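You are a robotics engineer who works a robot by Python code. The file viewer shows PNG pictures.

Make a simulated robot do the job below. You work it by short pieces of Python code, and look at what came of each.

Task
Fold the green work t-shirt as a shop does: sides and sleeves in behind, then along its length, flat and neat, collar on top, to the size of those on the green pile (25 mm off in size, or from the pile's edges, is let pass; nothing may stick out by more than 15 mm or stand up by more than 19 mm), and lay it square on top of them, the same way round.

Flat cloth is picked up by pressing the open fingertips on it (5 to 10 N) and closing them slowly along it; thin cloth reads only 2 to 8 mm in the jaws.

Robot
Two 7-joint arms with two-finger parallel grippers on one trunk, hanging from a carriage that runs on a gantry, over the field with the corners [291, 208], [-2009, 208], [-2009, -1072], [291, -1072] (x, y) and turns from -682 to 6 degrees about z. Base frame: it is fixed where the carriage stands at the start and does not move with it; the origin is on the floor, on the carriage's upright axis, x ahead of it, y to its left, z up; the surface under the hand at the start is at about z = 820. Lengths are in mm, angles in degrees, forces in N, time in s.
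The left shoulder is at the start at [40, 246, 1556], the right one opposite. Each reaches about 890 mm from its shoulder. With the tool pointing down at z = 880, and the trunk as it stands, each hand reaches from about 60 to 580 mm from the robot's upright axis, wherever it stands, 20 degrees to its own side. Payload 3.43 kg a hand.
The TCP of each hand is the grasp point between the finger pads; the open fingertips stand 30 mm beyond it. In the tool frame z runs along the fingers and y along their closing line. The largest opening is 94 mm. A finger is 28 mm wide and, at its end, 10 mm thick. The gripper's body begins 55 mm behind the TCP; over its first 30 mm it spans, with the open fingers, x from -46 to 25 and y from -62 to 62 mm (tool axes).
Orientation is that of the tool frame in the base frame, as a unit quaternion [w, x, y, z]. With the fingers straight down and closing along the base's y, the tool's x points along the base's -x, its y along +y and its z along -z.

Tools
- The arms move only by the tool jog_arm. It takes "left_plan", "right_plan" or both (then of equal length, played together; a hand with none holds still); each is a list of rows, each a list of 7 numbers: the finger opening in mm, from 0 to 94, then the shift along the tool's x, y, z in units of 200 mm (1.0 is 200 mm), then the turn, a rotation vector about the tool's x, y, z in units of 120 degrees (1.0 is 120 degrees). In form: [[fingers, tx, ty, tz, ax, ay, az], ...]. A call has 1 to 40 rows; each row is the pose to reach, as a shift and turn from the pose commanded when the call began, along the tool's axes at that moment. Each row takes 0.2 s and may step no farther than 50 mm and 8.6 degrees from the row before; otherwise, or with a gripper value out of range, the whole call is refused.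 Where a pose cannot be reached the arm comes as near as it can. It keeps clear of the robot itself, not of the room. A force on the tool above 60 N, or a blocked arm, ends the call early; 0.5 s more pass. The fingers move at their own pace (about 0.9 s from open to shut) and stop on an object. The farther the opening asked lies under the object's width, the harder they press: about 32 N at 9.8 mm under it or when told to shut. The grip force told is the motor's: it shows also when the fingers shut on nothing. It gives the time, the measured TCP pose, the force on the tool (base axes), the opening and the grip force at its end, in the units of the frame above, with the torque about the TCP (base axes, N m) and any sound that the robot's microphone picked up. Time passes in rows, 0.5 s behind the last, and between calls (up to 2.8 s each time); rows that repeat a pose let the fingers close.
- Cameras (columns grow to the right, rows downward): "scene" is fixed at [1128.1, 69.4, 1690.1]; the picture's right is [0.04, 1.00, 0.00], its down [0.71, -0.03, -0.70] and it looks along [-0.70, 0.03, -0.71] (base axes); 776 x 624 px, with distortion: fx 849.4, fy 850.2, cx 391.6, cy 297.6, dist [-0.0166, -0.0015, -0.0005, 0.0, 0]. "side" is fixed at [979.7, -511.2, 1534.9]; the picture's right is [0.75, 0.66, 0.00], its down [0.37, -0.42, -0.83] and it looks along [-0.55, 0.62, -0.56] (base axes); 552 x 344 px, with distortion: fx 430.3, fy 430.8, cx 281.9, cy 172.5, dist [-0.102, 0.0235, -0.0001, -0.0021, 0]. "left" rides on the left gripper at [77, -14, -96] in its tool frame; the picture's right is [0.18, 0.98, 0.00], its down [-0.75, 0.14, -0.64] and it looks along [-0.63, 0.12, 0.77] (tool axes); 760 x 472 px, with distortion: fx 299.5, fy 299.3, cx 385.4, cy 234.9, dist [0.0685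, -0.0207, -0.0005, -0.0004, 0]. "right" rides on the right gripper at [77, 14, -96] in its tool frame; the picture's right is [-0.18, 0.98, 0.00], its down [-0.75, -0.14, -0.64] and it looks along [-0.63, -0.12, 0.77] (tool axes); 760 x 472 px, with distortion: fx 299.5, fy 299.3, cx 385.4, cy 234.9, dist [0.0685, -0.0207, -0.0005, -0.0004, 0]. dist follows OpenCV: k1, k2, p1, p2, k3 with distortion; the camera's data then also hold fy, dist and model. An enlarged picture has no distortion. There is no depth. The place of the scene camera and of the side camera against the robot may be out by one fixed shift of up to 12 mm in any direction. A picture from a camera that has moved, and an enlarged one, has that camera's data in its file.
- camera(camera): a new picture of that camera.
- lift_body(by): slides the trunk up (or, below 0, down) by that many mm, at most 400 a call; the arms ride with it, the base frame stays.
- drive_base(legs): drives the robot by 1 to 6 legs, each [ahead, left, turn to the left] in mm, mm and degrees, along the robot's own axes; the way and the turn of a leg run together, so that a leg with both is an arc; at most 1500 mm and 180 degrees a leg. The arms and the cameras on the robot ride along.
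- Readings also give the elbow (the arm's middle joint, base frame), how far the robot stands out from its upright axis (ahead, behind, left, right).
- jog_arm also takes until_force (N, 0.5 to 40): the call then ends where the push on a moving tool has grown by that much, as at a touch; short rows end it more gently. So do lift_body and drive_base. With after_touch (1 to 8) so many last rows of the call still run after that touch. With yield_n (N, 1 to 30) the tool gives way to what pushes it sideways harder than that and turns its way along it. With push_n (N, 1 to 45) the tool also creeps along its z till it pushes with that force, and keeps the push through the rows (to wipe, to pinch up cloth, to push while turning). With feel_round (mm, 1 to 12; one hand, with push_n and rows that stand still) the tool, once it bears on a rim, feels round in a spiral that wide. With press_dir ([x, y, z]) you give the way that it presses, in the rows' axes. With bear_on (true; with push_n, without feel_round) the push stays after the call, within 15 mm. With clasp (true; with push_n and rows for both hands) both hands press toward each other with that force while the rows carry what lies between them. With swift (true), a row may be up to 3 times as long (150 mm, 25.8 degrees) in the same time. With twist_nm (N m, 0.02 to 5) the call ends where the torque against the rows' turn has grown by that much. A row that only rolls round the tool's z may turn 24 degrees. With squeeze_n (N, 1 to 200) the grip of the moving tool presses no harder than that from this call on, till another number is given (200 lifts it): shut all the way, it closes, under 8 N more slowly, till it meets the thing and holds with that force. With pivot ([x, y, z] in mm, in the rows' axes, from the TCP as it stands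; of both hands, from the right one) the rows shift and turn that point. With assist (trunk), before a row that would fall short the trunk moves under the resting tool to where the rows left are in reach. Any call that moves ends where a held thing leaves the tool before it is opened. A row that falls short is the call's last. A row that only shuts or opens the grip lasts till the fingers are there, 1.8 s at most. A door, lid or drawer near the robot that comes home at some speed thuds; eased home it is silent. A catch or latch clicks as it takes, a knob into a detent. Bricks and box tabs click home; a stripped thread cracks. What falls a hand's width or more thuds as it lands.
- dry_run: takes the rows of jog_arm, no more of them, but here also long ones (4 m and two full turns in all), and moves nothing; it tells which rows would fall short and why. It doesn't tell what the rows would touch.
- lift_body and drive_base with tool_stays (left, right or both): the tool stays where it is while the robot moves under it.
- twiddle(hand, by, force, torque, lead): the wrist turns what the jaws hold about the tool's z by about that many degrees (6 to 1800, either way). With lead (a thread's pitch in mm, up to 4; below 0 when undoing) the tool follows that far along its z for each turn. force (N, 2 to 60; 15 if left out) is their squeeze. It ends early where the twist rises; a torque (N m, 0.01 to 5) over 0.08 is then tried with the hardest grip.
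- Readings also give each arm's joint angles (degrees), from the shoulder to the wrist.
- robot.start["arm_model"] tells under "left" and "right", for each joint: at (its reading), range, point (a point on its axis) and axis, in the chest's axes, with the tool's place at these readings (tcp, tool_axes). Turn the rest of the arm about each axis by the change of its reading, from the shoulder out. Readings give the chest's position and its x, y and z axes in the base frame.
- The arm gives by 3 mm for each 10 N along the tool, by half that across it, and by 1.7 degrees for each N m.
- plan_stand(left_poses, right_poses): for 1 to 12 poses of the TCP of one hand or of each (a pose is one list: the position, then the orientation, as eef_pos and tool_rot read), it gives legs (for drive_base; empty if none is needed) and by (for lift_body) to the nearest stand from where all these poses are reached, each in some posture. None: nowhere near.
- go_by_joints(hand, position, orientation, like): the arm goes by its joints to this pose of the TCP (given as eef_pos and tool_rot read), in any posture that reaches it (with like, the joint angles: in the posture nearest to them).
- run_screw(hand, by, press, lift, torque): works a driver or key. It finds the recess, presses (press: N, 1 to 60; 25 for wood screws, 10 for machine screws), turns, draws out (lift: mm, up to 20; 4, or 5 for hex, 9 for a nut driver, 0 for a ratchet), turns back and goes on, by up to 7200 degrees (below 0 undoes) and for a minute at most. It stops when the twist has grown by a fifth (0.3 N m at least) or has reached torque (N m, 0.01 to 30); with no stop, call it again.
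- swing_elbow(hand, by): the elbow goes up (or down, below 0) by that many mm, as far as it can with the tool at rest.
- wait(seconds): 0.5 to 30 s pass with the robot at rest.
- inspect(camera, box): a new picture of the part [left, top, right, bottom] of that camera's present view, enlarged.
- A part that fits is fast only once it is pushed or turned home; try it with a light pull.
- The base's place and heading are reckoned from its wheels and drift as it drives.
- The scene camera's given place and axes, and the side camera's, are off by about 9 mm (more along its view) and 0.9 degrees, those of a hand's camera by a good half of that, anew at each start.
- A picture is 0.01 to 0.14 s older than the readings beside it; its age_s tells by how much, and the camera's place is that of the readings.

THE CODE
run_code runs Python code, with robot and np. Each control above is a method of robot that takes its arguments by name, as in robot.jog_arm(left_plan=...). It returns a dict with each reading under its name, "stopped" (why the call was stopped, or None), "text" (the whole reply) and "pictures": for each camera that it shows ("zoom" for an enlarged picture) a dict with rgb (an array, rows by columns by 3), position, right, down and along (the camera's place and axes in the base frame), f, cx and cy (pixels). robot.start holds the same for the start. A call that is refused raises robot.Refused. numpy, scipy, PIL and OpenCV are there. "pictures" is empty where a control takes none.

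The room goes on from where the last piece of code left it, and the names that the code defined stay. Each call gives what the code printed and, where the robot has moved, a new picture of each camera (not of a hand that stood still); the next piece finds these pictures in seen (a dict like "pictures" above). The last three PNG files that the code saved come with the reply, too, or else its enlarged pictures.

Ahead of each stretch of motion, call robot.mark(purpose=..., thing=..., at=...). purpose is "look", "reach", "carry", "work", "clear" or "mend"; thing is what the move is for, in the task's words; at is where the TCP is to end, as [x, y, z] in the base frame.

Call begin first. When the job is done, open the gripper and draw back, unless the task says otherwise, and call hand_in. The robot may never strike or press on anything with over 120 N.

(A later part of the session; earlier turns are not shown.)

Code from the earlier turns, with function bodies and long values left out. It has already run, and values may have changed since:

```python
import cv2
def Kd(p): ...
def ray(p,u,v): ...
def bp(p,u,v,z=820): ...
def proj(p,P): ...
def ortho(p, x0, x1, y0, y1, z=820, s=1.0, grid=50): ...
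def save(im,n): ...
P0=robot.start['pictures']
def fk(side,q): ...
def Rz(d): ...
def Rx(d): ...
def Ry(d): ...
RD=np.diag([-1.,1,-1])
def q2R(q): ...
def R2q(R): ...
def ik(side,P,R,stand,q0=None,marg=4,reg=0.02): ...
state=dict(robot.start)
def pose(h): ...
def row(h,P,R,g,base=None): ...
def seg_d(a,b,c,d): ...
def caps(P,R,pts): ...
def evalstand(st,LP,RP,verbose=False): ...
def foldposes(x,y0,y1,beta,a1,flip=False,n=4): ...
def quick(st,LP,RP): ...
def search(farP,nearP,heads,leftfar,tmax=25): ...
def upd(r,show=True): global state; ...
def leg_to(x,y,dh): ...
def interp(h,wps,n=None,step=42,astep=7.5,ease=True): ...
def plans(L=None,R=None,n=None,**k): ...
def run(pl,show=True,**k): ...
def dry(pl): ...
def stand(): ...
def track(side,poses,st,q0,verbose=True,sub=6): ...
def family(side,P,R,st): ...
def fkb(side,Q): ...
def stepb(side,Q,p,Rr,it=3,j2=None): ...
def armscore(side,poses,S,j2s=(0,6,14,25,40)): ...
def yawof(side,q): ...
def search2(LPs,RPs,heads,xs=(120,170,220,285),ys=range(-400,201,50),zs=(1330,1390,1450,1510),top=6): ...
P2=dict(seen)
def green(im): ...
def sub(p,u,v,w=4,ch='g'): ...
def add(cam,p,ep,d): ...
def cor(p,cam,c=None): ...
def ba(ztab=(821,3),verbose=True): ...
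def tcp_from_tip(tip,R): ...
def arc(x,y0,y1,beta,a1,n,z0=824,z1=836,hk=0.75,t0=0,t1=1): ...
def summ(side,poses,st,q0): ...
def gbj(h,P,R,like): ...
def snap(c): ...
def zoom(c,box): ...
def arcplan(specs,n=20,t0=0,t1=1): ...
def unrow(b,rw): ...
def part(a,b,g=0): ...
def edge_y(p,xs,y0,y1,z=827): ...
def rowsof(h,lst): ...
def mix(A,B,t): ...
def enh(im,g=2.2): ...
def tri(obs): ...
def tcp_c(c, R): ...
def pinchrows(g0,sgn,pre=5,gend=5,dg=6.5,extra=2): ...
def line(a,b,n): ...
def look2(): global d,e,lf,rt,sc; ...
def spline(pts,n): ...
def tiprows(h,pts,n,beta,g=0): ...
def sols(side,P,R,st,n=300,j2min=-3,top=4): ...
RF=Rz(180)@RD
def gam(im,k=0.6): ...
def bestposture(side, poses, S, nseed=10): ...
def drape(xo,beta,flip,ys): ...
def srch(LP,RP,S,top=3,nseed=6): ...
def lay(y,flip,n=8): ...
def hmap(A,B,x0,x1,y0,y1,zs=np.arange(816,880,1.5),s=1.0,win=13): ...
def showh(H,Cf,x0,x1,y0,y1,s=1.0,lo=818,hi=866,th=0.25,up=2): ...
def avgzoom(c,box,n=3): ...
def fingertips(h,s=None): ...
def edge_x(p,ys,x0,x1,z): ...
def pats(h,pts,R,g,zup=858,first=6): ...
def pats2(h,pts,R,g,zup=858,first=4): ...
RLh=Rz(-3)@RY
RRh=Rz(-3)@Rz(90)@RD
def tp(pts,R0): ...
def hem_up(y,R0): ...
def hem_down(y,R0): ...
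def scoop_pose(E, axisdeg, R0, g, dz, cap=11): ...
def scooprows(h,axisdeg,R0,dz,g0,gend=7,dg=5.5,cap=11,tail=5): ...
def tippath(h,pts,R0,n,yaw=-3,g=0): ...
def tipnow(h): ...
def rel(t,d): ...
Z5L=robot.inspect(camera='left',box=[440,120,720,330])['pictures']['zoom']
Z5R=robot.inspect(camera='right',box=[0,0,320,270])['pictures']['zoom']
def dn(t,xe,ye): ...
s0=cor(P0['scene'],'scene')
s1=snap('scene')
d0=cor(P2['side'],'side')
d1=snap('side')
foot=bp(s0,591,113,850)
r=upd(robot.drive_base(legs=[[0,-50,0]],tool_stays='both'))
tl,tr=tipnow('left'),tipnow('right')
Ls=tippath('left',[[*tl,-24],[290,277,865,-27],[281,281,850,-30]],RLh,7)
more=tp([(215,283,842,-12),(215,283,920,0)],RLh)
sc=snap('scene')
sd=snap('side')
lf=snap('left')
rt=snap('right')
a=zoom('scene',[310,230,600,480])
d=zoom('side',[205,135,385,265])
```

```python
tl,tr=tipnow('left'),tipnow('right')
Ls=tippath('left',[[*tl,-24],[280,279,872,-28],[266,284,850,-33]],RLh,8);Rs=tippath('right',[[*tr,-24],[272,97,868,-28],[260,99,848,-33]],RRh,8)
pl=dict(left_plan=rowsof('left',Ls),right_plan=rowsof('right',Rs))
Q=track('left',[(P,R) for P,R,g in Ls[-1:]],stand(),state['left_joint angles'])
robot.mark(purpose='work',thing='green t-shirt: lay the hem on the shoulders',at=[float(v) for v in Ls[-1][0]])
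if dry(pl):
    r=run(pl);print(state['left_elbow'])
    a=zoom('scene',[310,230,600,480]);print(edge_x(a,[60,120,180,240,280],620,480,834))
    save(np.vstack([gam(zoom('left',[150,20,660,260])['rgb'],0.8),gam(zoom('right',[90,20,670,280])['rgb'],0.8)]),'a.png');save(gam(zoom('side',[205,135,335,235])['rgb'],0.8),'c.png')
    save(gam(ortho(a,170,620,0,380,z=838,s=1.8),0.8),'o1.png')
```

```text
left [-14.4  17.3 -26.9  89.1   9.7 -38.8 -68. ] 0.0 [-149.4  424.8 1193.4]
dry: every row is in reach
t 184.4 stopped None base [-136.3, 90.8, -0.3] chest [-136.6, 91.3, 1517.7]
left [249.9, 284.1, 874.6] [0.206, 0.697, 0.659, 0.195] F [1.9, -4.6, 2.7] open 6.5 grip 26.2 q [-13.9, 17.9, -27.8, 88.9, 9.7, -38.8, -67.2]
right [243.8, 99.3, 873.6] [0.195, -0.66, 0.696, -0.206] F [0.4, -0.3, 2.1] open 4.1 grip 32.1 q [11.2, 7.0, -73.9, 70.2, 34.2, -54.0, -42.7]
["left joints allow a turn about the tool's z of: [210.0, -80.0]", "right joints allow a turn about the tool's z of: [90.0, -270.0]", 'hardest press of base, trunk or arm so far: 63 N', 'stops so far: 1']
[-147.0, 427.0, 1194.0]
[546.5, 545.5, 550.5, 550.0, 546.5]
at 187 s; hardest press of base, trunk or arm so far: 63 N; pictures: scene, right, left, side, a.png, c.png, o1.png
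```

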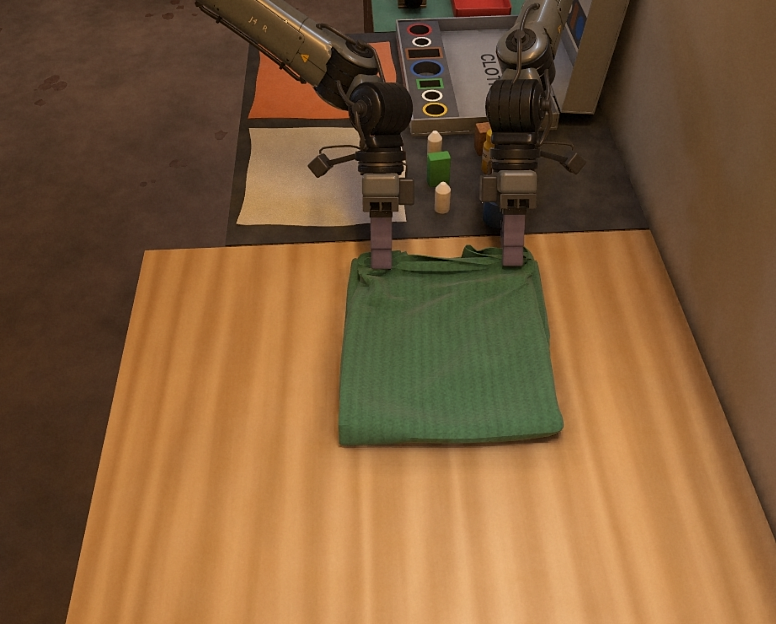

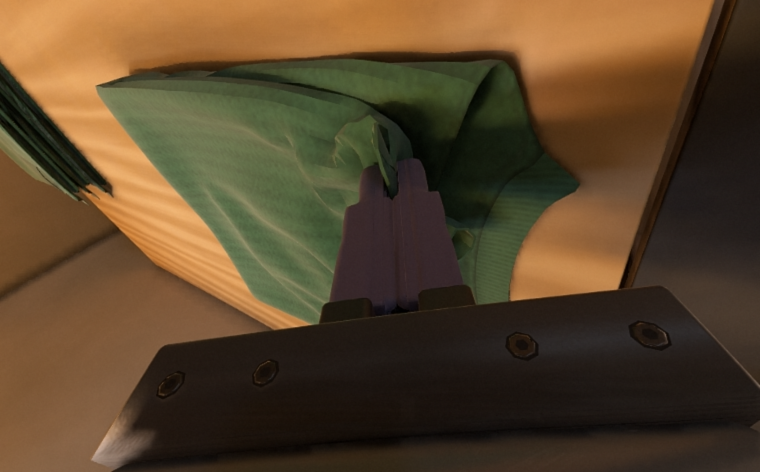

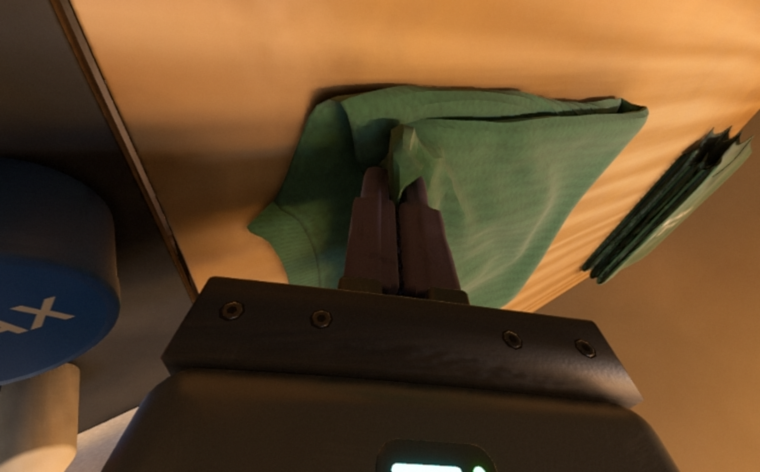

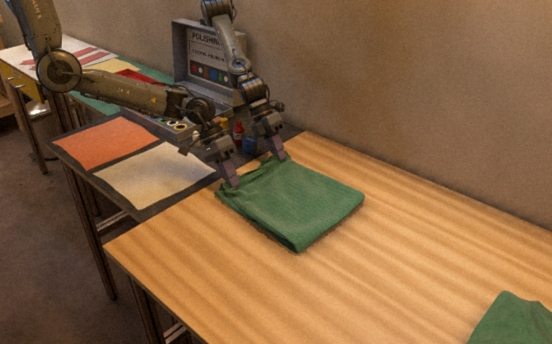

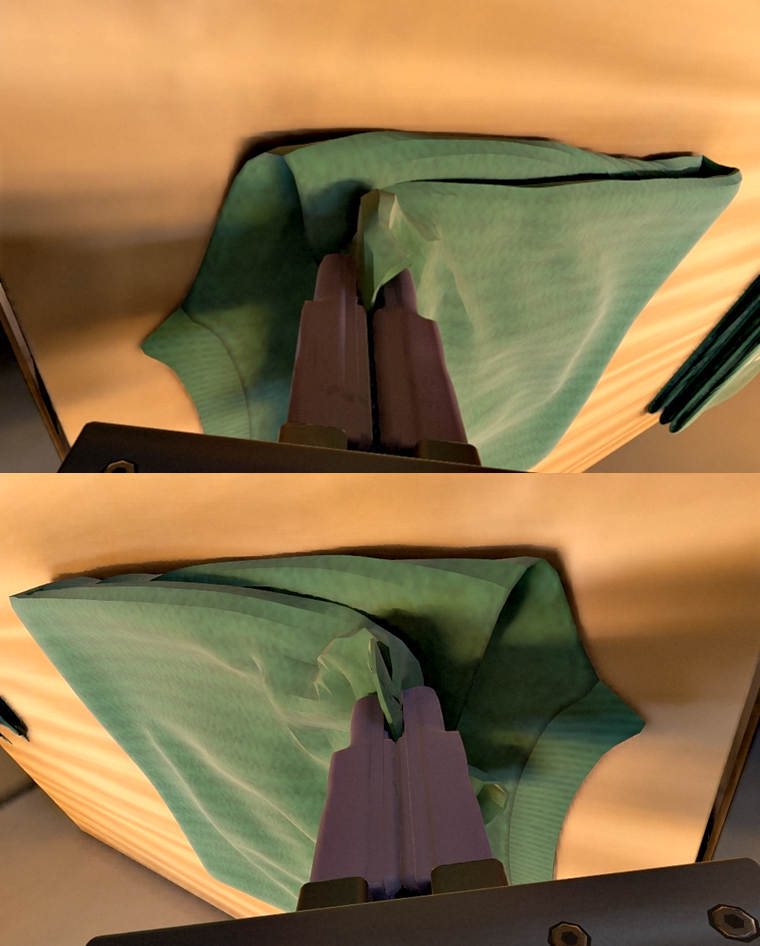

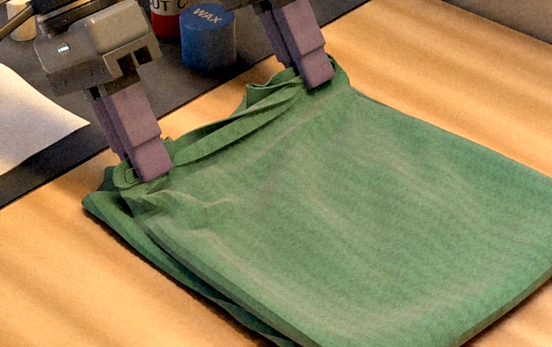

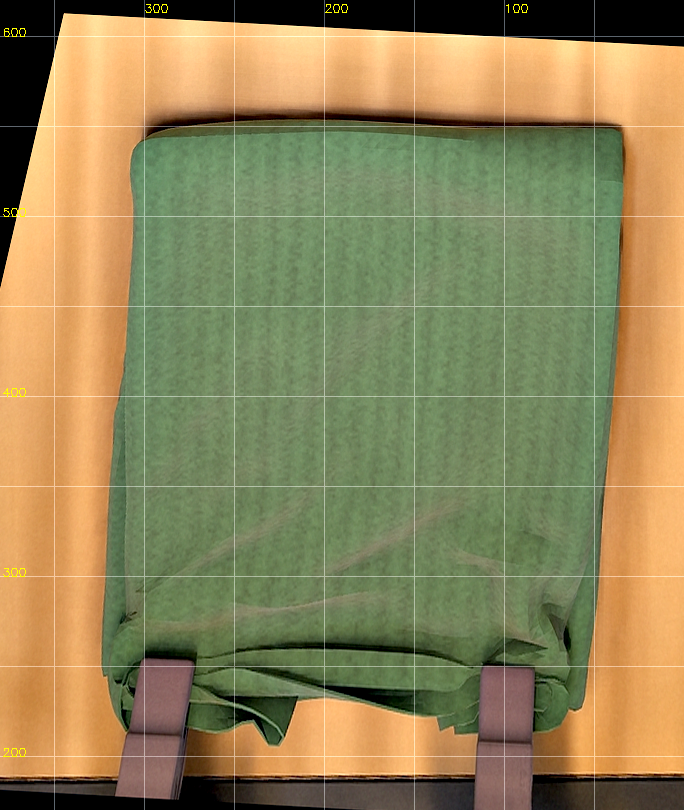

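```python
def release(h,R0):
    t=tipnow(h);out=[]
    for dx,z,a_,g in [(0,0,-33,20),(0,-1,-33,20),(0,-2,-32,20),(-6,-4,-29,20),(-16,-6,-25,20),(-28,-8,-20,20),(-40,-9,-15,20),(-52,-9,-10,20),(-62,-4,-6,18),(-66,15,-3,12),(-60,45,0,0),(-45,75,0,0)]:
        R=Rz(-3)@Ry(a_)@Rz(3)@R0;out.append((tcp_from_tip([t[0]+dx,t[1],t[2]+z],R),R,g))
    return out
Ls=release('left',RLh);Rs=release('right',RRh)
Q=track('left',[(P,R) for P,R,g in Ls[::3]+Ls[-1:]],stand(),state['left_joint angles'])
pl=dict(left_plan=rowsof('left',Ls),right_plan=rowsof('right',Rs))
robot.mark(purpose='clear',thing='green t-shirt hem',at=[float(v) for v in Ls[-1][0]])
if dry(pl):
    r=run(pl)
    a=zoom('scene',[325,230,575,350]);save(gam(a['rgb'],0.8),'a.png');save(gam(zoom('side',[205,135,335,235])['rgb'],0.8),'c.png')
    save(np.hstack([gam(ortho(snap(h),170,420,20,350,z=838,s=2.2),0.8) for h in('left','right')]),'o1.png')
```

```text
left [-14.   17.8 -27.8  88.9   9.9 -38.8 -67.1] 0.0 [-147.1  427.5 1193.8]
left [-13.5  17.3 -26.6  89.1   6.8 -43.3 -66.2] 0.0 [-143.9  425.2 1192.7]
left [-13.5  13.9 -20.3  90.5  -4.9 -58.8 -64. ] 0.0 [-143.6  408.7 1188.6]
left [-13.9   7.2 -11.2  94.2 -14.9 -75.8 -65.5] 0.0 [-146.1  373.8 1183.3]
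left [-11.4   1.2  -5.1 100.9 -18.4 -89.4 -69.1] 0.0 [-131.7  342.  1179.5]
dry: every row is in reach
t 191.2 stopped None base [-136.3, 90.8, -0.3] chest [-136.6, 91.3, 1517.7]
left [220.9, 283.4, 954.7] [0.0, 0.725, 0.688, 0.001] F [-0.4, -2.6, 2.2] open 0.0 grip 21.7 q [-11.1, 1.2, -4.5, 100.6, -22.7, -89.4, -65.6]
right [216.1, 98.3, 953.2] [0.001, -0.688, 0.725, -0.001] F [-0.2, -0.3, -0.6] open 0.0 grip 24.6 q [1.4, -1.1, -39.5, 87.3, 1.9, -89.0, -49.5]
["left joints allow a turn about the tool's z of: [160.0, -320.0]", "right joints allow a turn about the tool's z of: [120.0, -270.0]", 'hardest press of base, trunk or arm so far: 63 N', 'stops so far: 1']
at 191 s; hardest press of base, trunk or arm so far: 63 N; pictures: scene, right, left, side, a.png, c.png, o1.png
```

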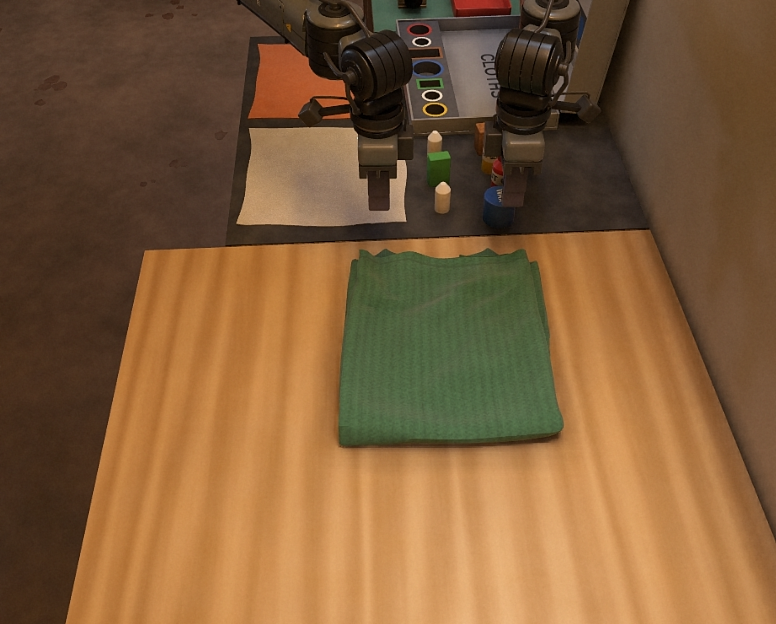

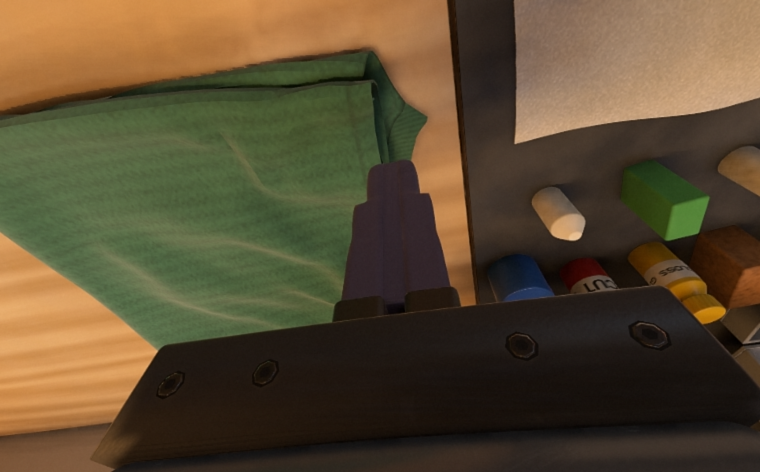

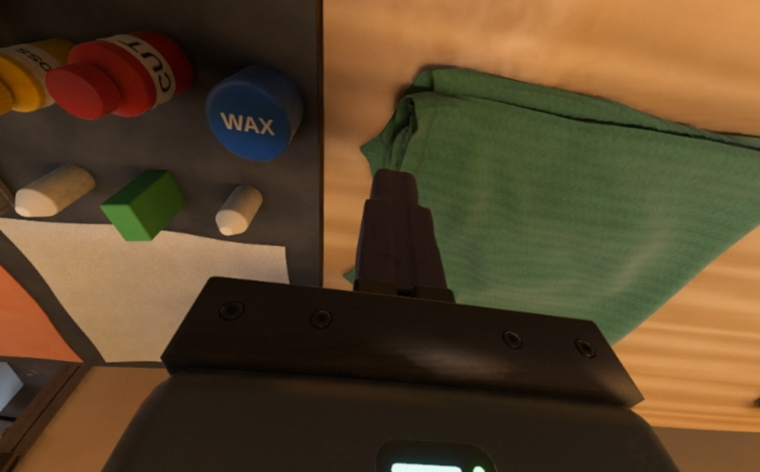

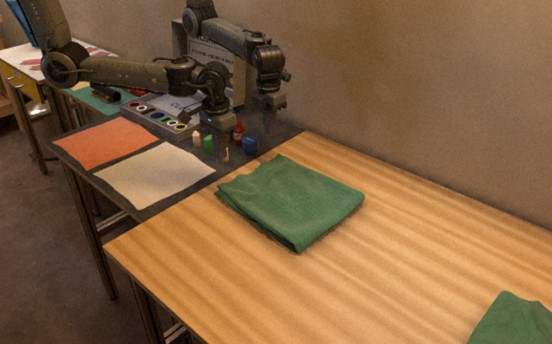

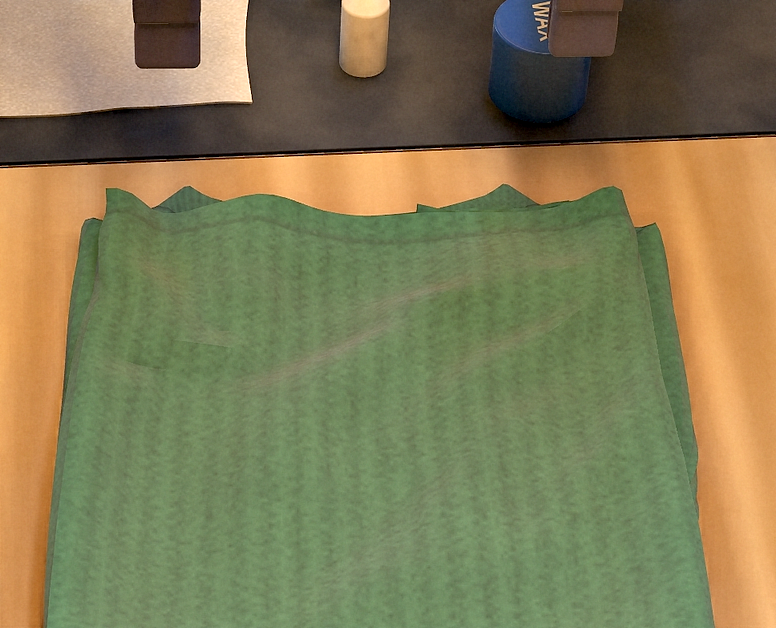

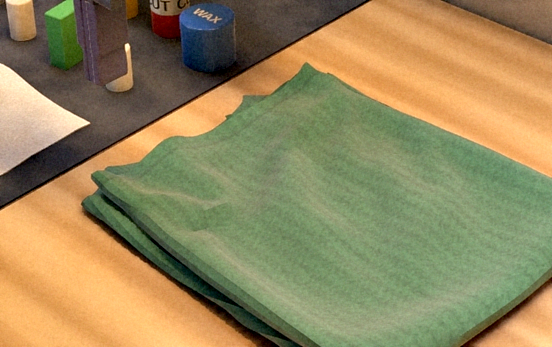

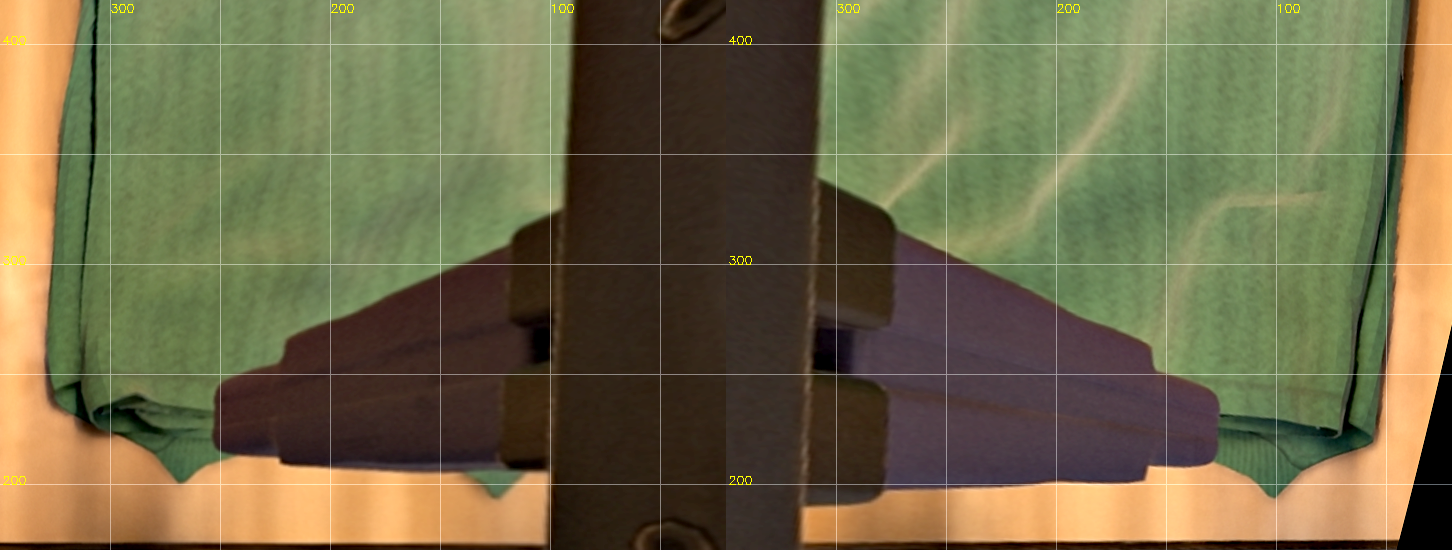

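```python
A=avgzoom('scene',[320,235,585,460]);B=avgzoom('side',[205,140,380,265])
H,Cf=hmap(A,B,180,570,10,360,zs=np.arange(820,866,1.5),win=17)
save(np.hstack([showh(H,Cf,180,570,10,360),gam(ortho(A,180,570,10,360,z=838,s=2),0.8)]),'o1.png')
print('far side',edge_y(A,[245,270,300,350,400,450,500,530],400,240,828),edge_y(A,[500,530],400,240,843));print('near side',edge_y(A,[245,270,300,350,400,450,500,530],-40,120,830))
zl=cor(Z5L,'left');zr=cor(Z5R,'right')
save(gam(Z5L['rgb'],0.8),'a.png');save(gam(Z5R['rgb'],0.8),'b.png')
```

```text
far side {245: 326.5, 270: 325.5, 300: 324.0, 350: 321.5, 400: 315.5, 450: 311.0, 500: 309.0, 530: 309.0} {500: 304.5, 530: 306.5}
near side {245: 53.0, 270: 49.5, 300: 47.5, 350: 43.5, 400: 39.0, 450: 36.0, 500: 34.0, 530: 34.0}
at 191 s; hardest press of base, trunk or arm so far: 63 N; pictures: o1.png, a.png, b.png
```

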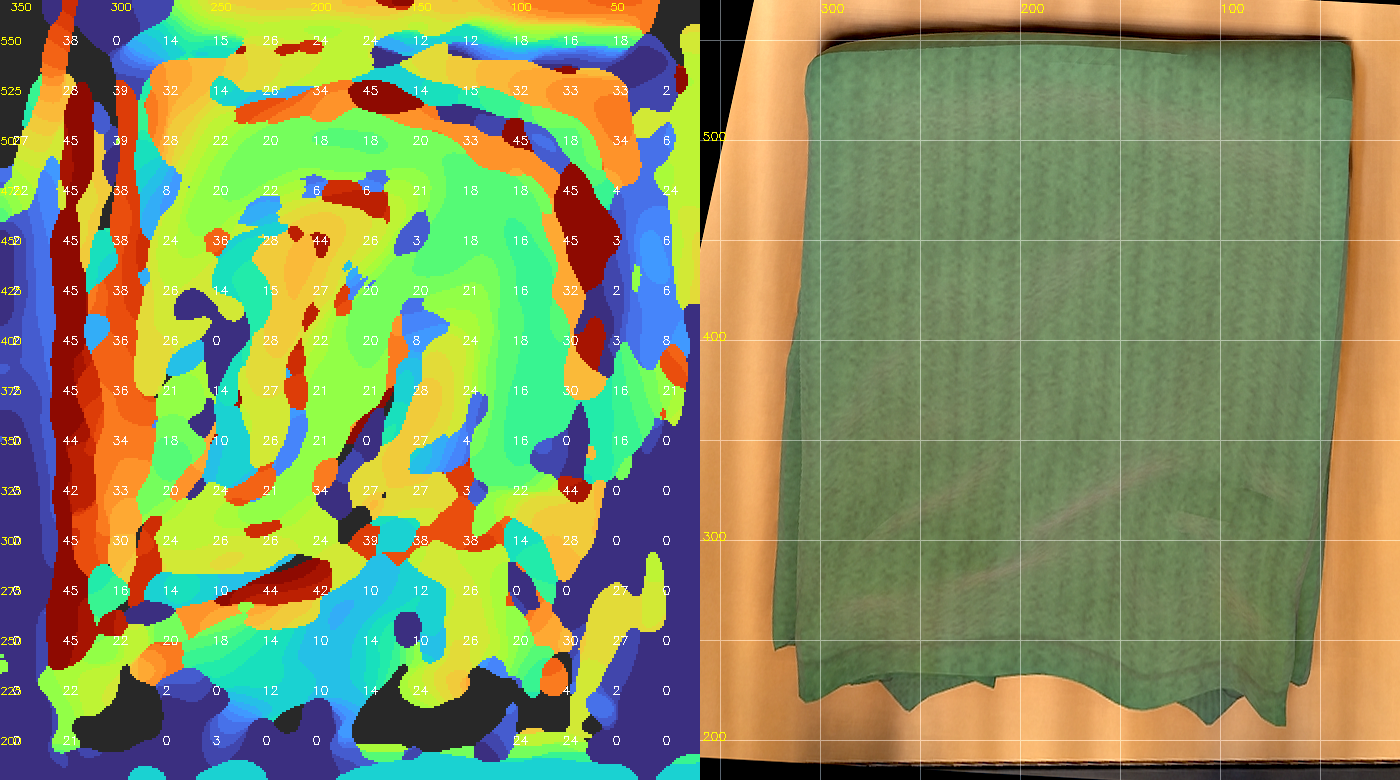

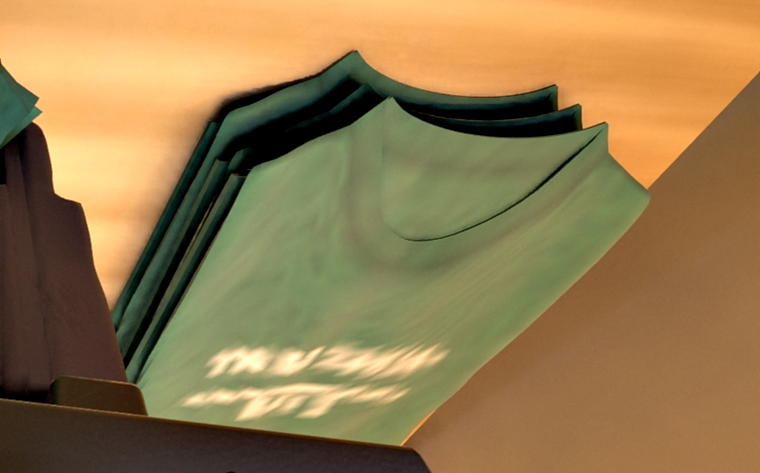

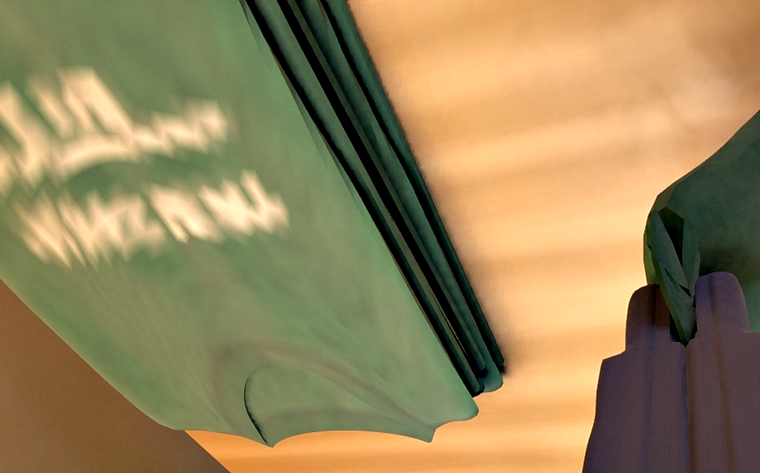

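```python
robot.mark(purpose='reach',thing='green t-shirt edges',at=[360,300,955])
r=upd(robot.drive_base(legs=[leg_to(20,135,0.3)]),False);print(state['robot x, y, heading'],state['left_elbow'])
PLp=[(262,307,831,0,1),(315,306,831,0,1),(368,302,831,0,1),(420,297,831,0,1),(472,293,831,0,1),(522,291,833,0,1),(526,252,832,0,0)]
PRp=[(255,71,831,0,-1),(308,65,831,0,-1),(362,58,831,0,-1),(416,53,831,0,-1),(470,49,831,0,-1),(522,49,833,0,-1),(526,88,832,0,0)]
pl=dict(left_plan=pats2('left',PLp,RLh,18,zup=862,first=5),right_plan=pats2('right',PRp,RRh,18,zup=862,first=5))
for k in pl:print(len(pl[k]),np.max(np.linalg.norm(np.diff(np.array([[0]*7]+pl[k])[:,1:4],axis=0),axis=1))*200)
Q=track('left',[(tcp_c(p[:3],RLh),RLh) for p in PLp[::2]],stand(),state['left_joint angles'])
if dry(pl):
    robot.mark(purpose='work',thing='green t-shirt: press the folds flat',at=[526,252,890])
    r=run(pl)
```

```text
[19.5, 141.7, 0.3] [24.0, 388.0, 1179.0]
39 42.635196727586454
39 43.51183746981964
left [-21.4  13.3 -21.4  95.9 -11.7 -70.7 -57.4] 0.0 [ -35.9  449.4 1197.7]
left [ -6.5   6.5 -16.8  82.5 -15.7 -73.8 -60.8] 0.0 [  49.7  412.3 1178.9]
left [ 11.1   1.9 -15.7  62.1 -15.5 -71.7 -63.5] 0.0 [ 153.3  386.3 1191. ]
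left [ 24.1  -3.4 -18.7  43.1 -11.6 -66.6 -64.2] 0.0 [ 223.6  353.6 1221.7]
dry: every row is in reach
t 201.1 stopped None base [19.1, 138.0, 0.1] chest [20.3, 136.6, 1517.2]
left [526.6, 252.5, 890.3] [0.001, 0.724, 0.69, -0.001] F [1.2, -3.2, 1.9] open 18.0 grip 0.1 q [21.0, -2.2, -17.4, 53.0, -15.1, -73.1, -61.4]
right [525.9, 87.7, 889.8] [0.001, -0.69, 0.724, -0.001] F [-1.5, -2.2, -0.7] open 18.2 grip 0.1 q [24.2, -7.8, -22.9, 46.3, -7.8, -71.2, -55.8]
["left joints allow a turn about the tool's z of: [230.0, -80.0]", "right joints allow a turn about the tool's z of: [30.0, -240.0]", 'hardest press of base, trunk or arm so far: 63 N', 'stops so far: 1']
at 201 s; hardest press of base, trunk or arm so far: 63 N; pictures: scene, right, left, side
```

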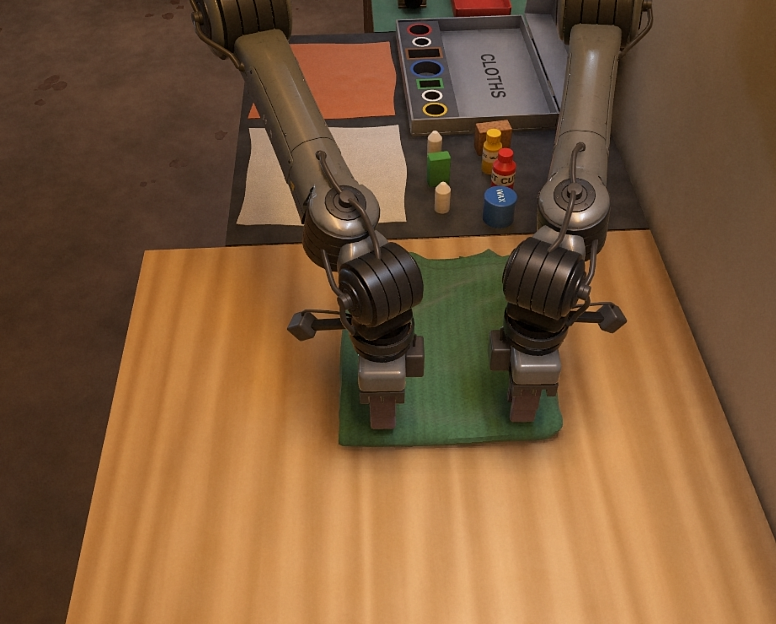

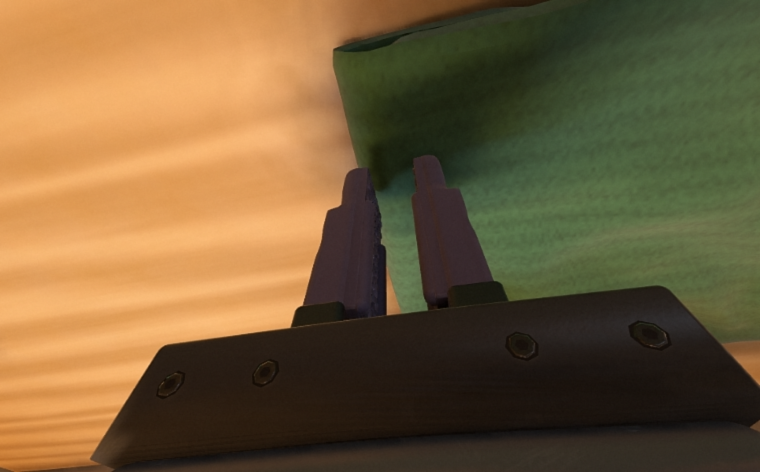

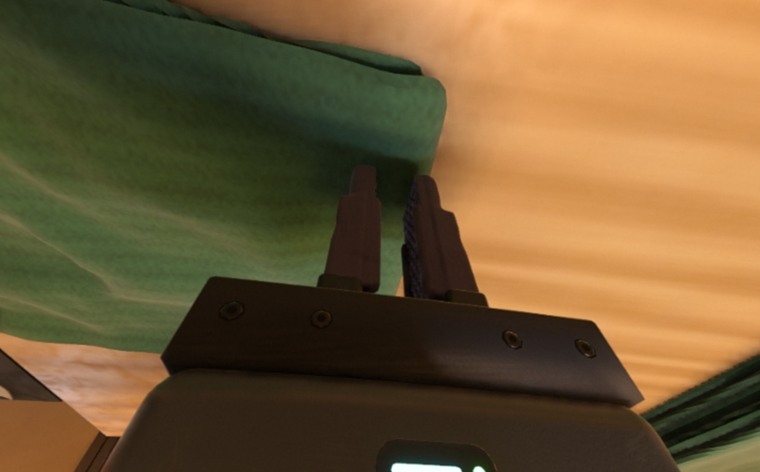

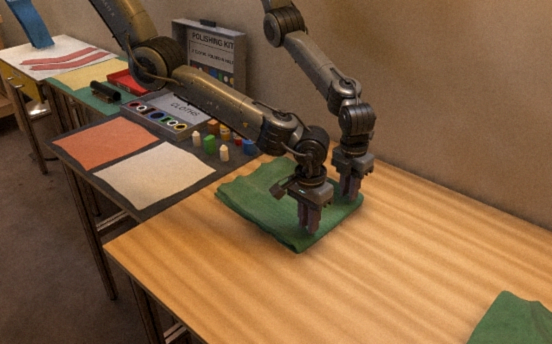

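```python
AXP=86.5
RLp=Rz(-3.5)@RD;RRp=Rz(-3.5)@RF
def tilt(axis,phi,R0): return Rz(axis)@Ry(phi)@Rz(-axis)@R0
def seq_pick(x,yE,R0):
    u=Rz(AXP)@[1,0,0];E=np.array([x,yE,831.]);out=[]
    for o,z,phi in [(26,900,11),(26,826,11),(6,828,30),(-5,880,20),(-25,950,0),(-50,1020,-25),(-70,1080,-45),(-70,1135,-60)]:
        R=tilt(AXP,phi,R0);t=E+u*o;t[2]=z;out.append((tcp_from_tip(t,R),R))
    return out
AXF=-3
def seq_lay(y,R0):
    u=Rz(AXF)@[1,0,0];R0=Rz(AXF-AXP)@R0;out=[];x0=1077+0.052*(y-20)
    for o,z,phi in [(-200,1140,-62),(-60,1150,-75),(60,1145,-85),(120,1130,-88),(118,1100,-88),(60,1080,-85),(0,1030,-80),(-60,960,-75),(-95,895,-70),(-170,895,-70),(-220,960,-60)]:
        R=tilt(AXF,phi,R0);t=np.array([x0,y,0])+u*o;t[2]=z;out.append((tcp_from_tip(t,R),R))
    return out
def tobody(PP,st,ref):
    B=Rz(ref[2]-st[2]);c=np.array([st[0],st[1],st[3]]);cr=np.array([ref[0],ref[1],ref[3]])
    return [(B@(P-c)+cr,B@R) for P,R in PP]
ref=stand()
for SP,SF in [((250,-130,75,1440),(288,30,0,1230)),((270,-160,80,1420),(288,30,0,1230))]:
  print(SP)
  for h,x,yE,R0,yf in(('left',272,280,RLp,140),('right',503,262,RRp,-92)):
    PP=tobody(seq_pick(x,yE,R0),SP,ref)+tobody(seq_lay(yf,R0)[:1],(*SF[:3],SP[3]),ref)+tobody(seq_lay(yf,R0),SF,ref)
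    Q=np.array(track(h,PP,ref,state[h+'_joint angles'],False,8))
    err=[round(float(np.linalg.norm(Rz(ref[2])@fk(h,q)[0]+[ref[0],ref[1],ref[3]]-P))) for q,(P,R) in zip(Q,PP)]
    print(h,err);print(np.c_[Q,[fk(h,q)[2][3] for q in Q]].round(0)[[1,2,4,6,7,8,9,12,15,17,19]])
    dry({h+'_plan':[row(h,P,R,30) for P,R in PP]})
```

```text
(250, -130, 75, 1440)
left [0, 0, 0, 0, 0, 0, 0, 15, 0, 0, 0, 0, 0, 0, 0, 0, 0, 0, 0, 0]
[[  10.   -7.  -11.   72.  -12.  -93.  -54.  128.  197. -325.]
 [  20.  -13.    0.   54.  -12. -104.  -59.  181.  173. -301.]
 [  -3.   -3.  -20.  108.  -15. -106.  -44.   51.  216. -339.]
 [  26.   29.  -75.  135.  -33. -114.   27.  182.  385. -276.]
 [  69.   28. -118.  141.    0. -114.   31.  327.  378. -127.]
 [  72.   44. -100.  115.   -7.  -68.   12.  291.  458.  -88.]
 [ 100.   37.  -84.  120.  -83.  -49.   76.  326.  423.   52.]
 [  91.    9. -115.   43.    3.  -31.   23.  379.  271.   -7.]
 [  91.   25. -118.   80.    4.  -50.   22.  359.  364.   -6.]
 [  85.   28. -125.   91.    8.  -57.   23.  349.  381.  -47.]
 [  69.   44.  -87.  120.  -36.  -70.   31.  288.  461.  -91.]]
dry: left hand would fall short: row 7, 8, 9 (row 7: joint 2, 5 at its end (1 is at the shoulder); short by 14.0 mm and 5.0 degrees; another posture of the arm reaches the last pose; with assist the robot looks for a place from which the rows are in reach)
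right [0, 0, 0, 0, 0, 0, 0, 21, 0, 0, 0, 0, 0, 0, 0, 0, 0, 0, 0, 0]
[[  18.   -4.  -10.   62.  -21.  -92.  -70.  175. -219. -311.]
 [  31.   -7.   -7.   38.  -18. -100.  -73.  242. -202. -270.]
 [   0.   -7.   -4.  104.  -26. -107.  -72.   73. -201. -336.]
 [   2.   51.  -61.  143.   44.  -68.  -71.   65. -493. -233.]
 [  26.   51.  -98.  143.   83.  -47.  -88.  141. -489. -216.]
 [  34.   28.  -70.  112.   61.  -69.  -75.  223. -381. -253.]
 [  68.   31.  -77.  122.   67. -104.  -77.  327. -396. -106.]
 [  58.   -3.  -25.   47.   19.  -21.  -76.  342. -212. -152.]
 [  34.    2.  -30.   81.   28.  -37.  -83.  254. -245. -264.]
 [  18.    5.  -34.   90.   33.  -38.  -84.  170. -261. -314.]
 [  14.    3.  -43.  117.   73.  -59. -124.  144. -246. -324.]]
dry: right hand would fall short: row 8 (row 8: joint 4 at its end (1 is at the shoulder); short by 36.0 mm and 11.0 degrees; another posture of the arm reaches the last pose; with assist the robot looks for a place from which the rows are in reach)
(270, -160, 80, 1420)
left [0, 0, 0, 0, 0, 0, 0, 5, 0, 0, 0, 0, 0, 0, 0, 0, 0, 0, 0, 0]
[[  16.   -9.  -12.   66.  -13.  -95.  -56.  163.  189. -312.]
 [  27.  -13.   -1.   46.  -12. -104.  -61.  219.  169. -279.]
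 [   2.   -6.  -18.  104.  -17. -109.  -49.   83.  198. -334.]
 [  22.   28.  -64.  136.  -36. -109.   17.  168.  382. -284.]
 [  69.   28. -114.  141.    0. -114.   24.  328.  381. -121.]
 [  61.   45.  -86.  117.   -8.  -69.    3.  271.  464. -123.]
 [  32.   -5.   -6.  123.  -57.  -96.  -31.  245.  214. -269.]
 [  74.    9.  -71.   42.   11.  -26.  -25.  368.  269.  -86.]
 [  60.   26.  -73.   80.   16.  -45.  -28.  319.  370. -150.]
 [  50.   32.  -80.   90.   23.  -50.  -28.  275.  400. -192.]
 [  36.   41.  -60.  121.    8.  -73.  -32.  214.  446. -213.]]
dry: left hand would fall short: row 8, 9 (row 8: joint 2, 5 at its end (1 is at the shoulder); short by 47.0 mm and 15.0 degrees; another posture of the arm reaches the last pose; with assist the robot looks for a place from which the rows are in reach)
right [0, 0, 0, 0, 0, 0, 1, 28, 0, 0, 0, 0, 0, 0, 0, 0, 0, 0, 0, 0]
[[  19.   -4.   -6.   65.  -20.  -95.  -70.  178. -219. -310.]
 [  31.   -6.   -3.   42.  -17. -104.  -73.  242. -207. -271.]
 [   3.   -8.   -3.  105.  -24. -110.  -71.   86. -198. -334.]
 [   5.   36.  -26.  143.  -83.  -79.   32.   94. -436. -277.]
 [  50.   47.  -82.  143.  -83.  -97.   74.  236. -473. -160.]
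 [  80.   33.  -98.  114.  -62.  -74.   68.  337. -402.  -55.]
 [ 118.   26. -105.  120.  -83.  -41.   98.  324. -370.  141.]
 [ 100.    6. -135.   49.   -9.  -38.   50.  378. -258.   40.]
 [ 103.   16. -133.   82.  -15.  -56.   54.  368. -320.   54.]
 [  94.   18. -134.   92.  -16.  -64.   58.  370. -329.    0.]
 [  55.   35.  -68.  119.  -60.  -82.   43.  286. -419. -159.]]
dry: right hand would fall short: row 8 (row 8: joint 4 at its end (1 is at the shoulder); short by 48.0 mm and 15.0 degrees; another posture of the arm reaches the last pose; with assist the robot looks for a place from which the rows are in reach)
at 201 s; hardest press of base, trunk or arm so far: 63 N; pictures: scene, side
```

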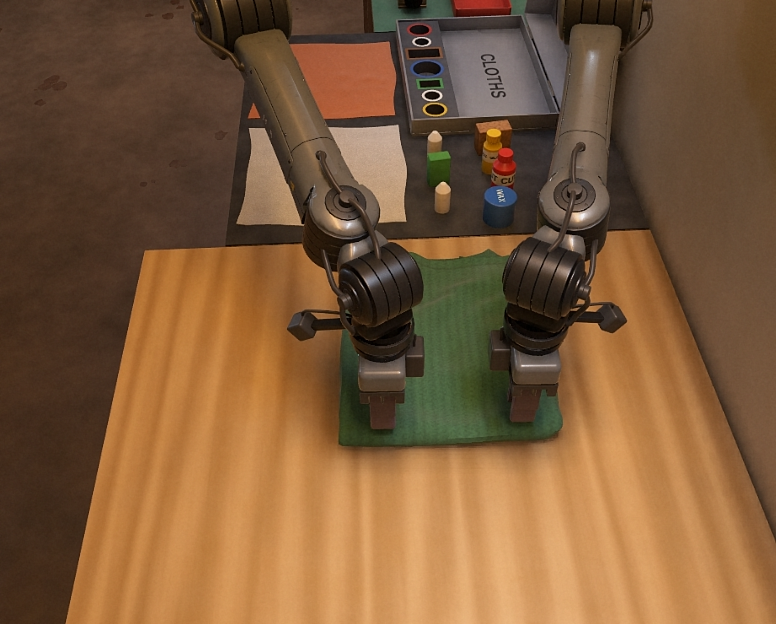

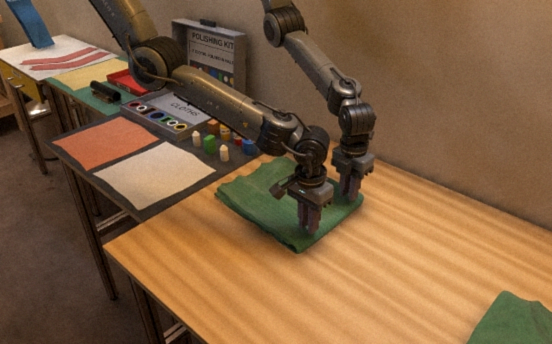

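```python
def mk(axis,R0,org,lst):
    u=Rz(axis)@[1,0,0];out=[]
    for o,z,phi in lst:
        R=tilt(axis,phi,R0);t=np.array([org[0],org[1],0.])+u*o;t[2]=z;out.append((tcp_from_tip(t,R),R))
    return out
def simall(SP,dzl,SF,show=True):
  for h,x,yE,R0,yf in(('left',272,280,RLp,140),('right',503,262,RRp,-92)):
    Rf=Rz(AXF-AXP)@R0;org=(1077+0.052*(yf-20),yf)
    A1=tobody(mk(AXP,R0,(x,yE),[(26,900,11),(26,826,11),(6,828,30),(0,880,20),(-10,930,5),(-20,975,-8)]),SP,ref)
    A2=tobody(mk(AXF,Rf,org,[(-250,975+dzl,-30),(-120,1135,-60)]),(*SF[:3],SP[3]+dzl),ref)
    A3=tobody(mk(AXF,Rf,org,[(-120,1135,-60)]),(*SF[:3],(SP[3]+dzl+SF[3])/2),ref)
    A4=tobody(mk(AXF,Rf,org,[(-120,1135,-60),(0,1145,-78),(120,1130,-88),(118,1100,-88),(60,1080,-85),(0,1030,-80),(-60,960,-75),(-95,895,-70),(-170,895,-70),(-200,960,-55)]),SF,ref)
    PP=A1+A2+A3+A4
    Q=np.array(track(h,PP,ref,state[h+'_joint angles'],False,8))
    err=[round(float(np.linalg.norm(Rz(ref[2])@fk(h,q)[0]+[ref[0],ref[1],ref[3]]-P))) for q,(P,R) in zip(Q,PP)]
    print(h,max(err))
    if show:print(np.c_[Q,[fk(h,q)[2][3] for q in Q]].round(0)[[1,2,4,5,6,7,8,9,11,12,14,16,17,18]])
    dry({h+'_plan':[row(h,P,R,30) for P,R in PP]})
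simall((265,-165,80,1420),160,(288,30,0,1240))
```

```text
left 0
[[  18.   -9.  -12.   65.  -13.  -94.  -56.  170.  187. -309.]
 [  29.  -13.   -1.   43.  -12. -102.  -61.  228.  168. -273.]
 [   7.   -9.  -15.   94.  -16. -109.  -52.  111.  184. -327.]
 [   3.   -2.  -24.  109.  -17. -106.  -44.   84.  222. -336.]
 [  11.   12.  -24.  103.  -20.  -79.  -47.  130.  304. -323.]
 [  27.   21.  -53.   81.   18.  -42.  -50.  203.  343. -283.]
 [  30.   22.  -41.  102.    6.  -64.  -51.  223.  355. -266.]
 [  38.    7.  -22.  108.   -8.  -85.  -60.  273.  277. -246.]
 [  64.    2.  -42.   41.   13.  -19.  -55.  356.  235. -126.]
 [  63.    1.  -43.   38.   14.  -16.  -55.  352.  231. -135.]
 [  42.   15.  -44.   78.   19.  -38.  -59.  280.  311. -233.]
 [  27.   20.  -49.   88.   24.  -41.  -59.  209.  341. -280.]
 [  20.   26.  -53.  103.   35.  -44.  -66.  166.  372. -290.]
 [  20.   22.  -39.  116.   19.  -74.  -67.  172.  353. -295.]]
dry: every row is in reach
right 0
[[  20.   -4.   -6.   63.  -20.  -95.  -70.  184. -221. -307.]
 [  33.   -6.   -3.   39.  -16. -103.  -73.  250. -209. -265.]
 [   8.   -8.   -2.   95.  -23. -110.  -71.  120. -200. -327.]
 [   0.   -7.   -3.  112.  -25. -106.  -71.   74. -203. -336.]
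 [  13.   15.  -33.  103.  -12.  -82.  -40.  140. -318. -317.]
 [  34.   24.  -69.   82.   27.  -50.  -39.  231. -356. -259.]
 [  38.   27.  -55.  103.   15.  -70.  -44.  247. -377. -236.]
 [  43.   14.  -34.  110.    4.  -89.  -56.  286. -314. -225.]
 [  65.    7.  -53.   47.   19.  -29.  -46.  355. -261. -127.]
 [  63.    6.  -55.   44.   21.  -26.  -45.  351. -256. -137.]
 [  47.   19.  -58.   80.   28.  -46.  -52.  293. -334. -210.]
 [  35.   24.  -64.   88.   37.  -49.  -53.  237. -356. -255.]
 [  32.   28.  -72.  101.   55.  -53.  -64.  213. -376. -262.]
 [  34.   28.  -63.  115.   49.  -80.  -70.  229. -379. -250.]]
dry: every row is in reach
at 201 s; hardest press of base, trunk or arm so far: 63 N; pictures: scene, side
```

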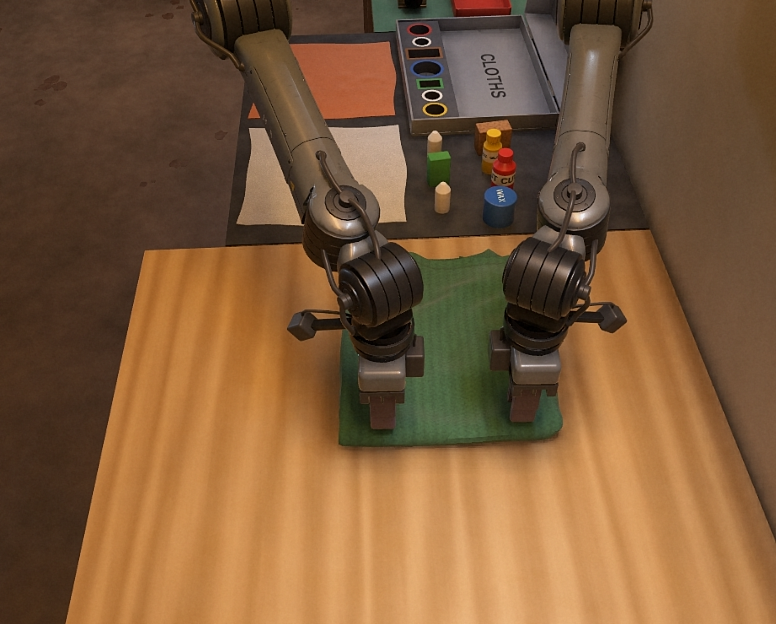

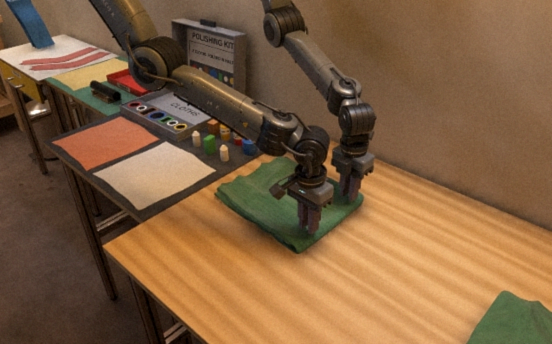

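```python
import inspect as _i
print(state.keys())
print(np.round(RLp,3),np.round(RRp,3),np.round(RLh,3),np.round(RRh,3),AXP,AXF,sep='\n')
a=snap('scene'); b=snap('side')
save(a['rgb'],'sc.png'); save(b['rgb'],'sd.png')
```

```text
dict_keys(['stopped', 'text', 'time', 'left_eef_pos', 'left_tool_rot', 'left_contact_force', 'left_torque', 'left_opening', 'left_grasp_force', 'left_joint angles', 'left_elbow', 'right_eef_pos', 'right_tool_rot', 'right_contact_force', 'right_torque', 'right_opening', 'right_grasp_force', 'right_joint angles', 'right_elbow', 'trunk travel left (down, up)', 'robot x, y, heading', 'stands out', 'chest position', 'chest axes', 'pictures', 'arm_model', 'cut short', "left joints allow a turn about the tool's z of", "right joints allow a turn about the tool's z of", 'left_mean force', 'right_mean force', 'taken', 'the left forearm leant on something, up to 50 N', 'hardest press of base, trunk or arm so far', 'stops so far', 'stopped in row 11 (left hand)', 'the left forearm leant on something, up to 39 N'])
[[-1.   0.1  0. ]
 [ 0.1  1.   0. ]
 [ 0.   0.  -1. ]]
[[ 1.  -0.1  0. ]
 [-0.1 -1.   0. ]
 [ 0.   0.  -1. ]]
[[ 0.1  1.   0. ]
 [ 1.  -0.1  0. ]
 [ 0.   0.  -1. ]]
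[[-0.1 -1.   0. ]
 [-1.   0.1  0. ]
 [ 0.   0.  -1. ]]
86.5
-3
at 201 s; hardest press of base, trunk or arm so far: 63 N; pictures: sc.png, sd.png
```

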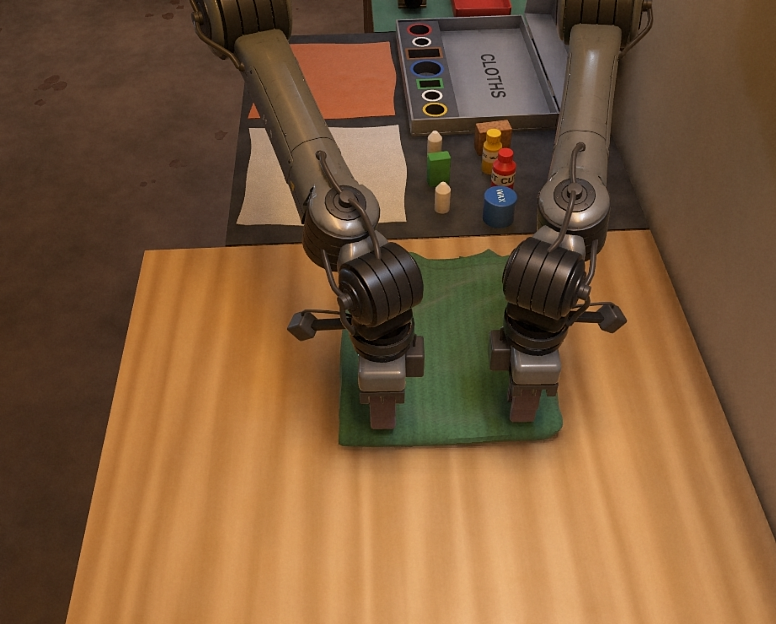

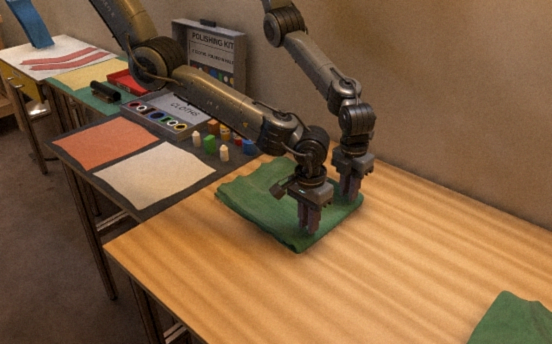

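```python
print(state['text'])
print(stand())
```

```text
taken
(20.3, 136.6, 0.1, 1517.2)
at 201 s; hardest press of base, trunk or arm so far: 63 N; pictures: none, as the robot has not moved
```

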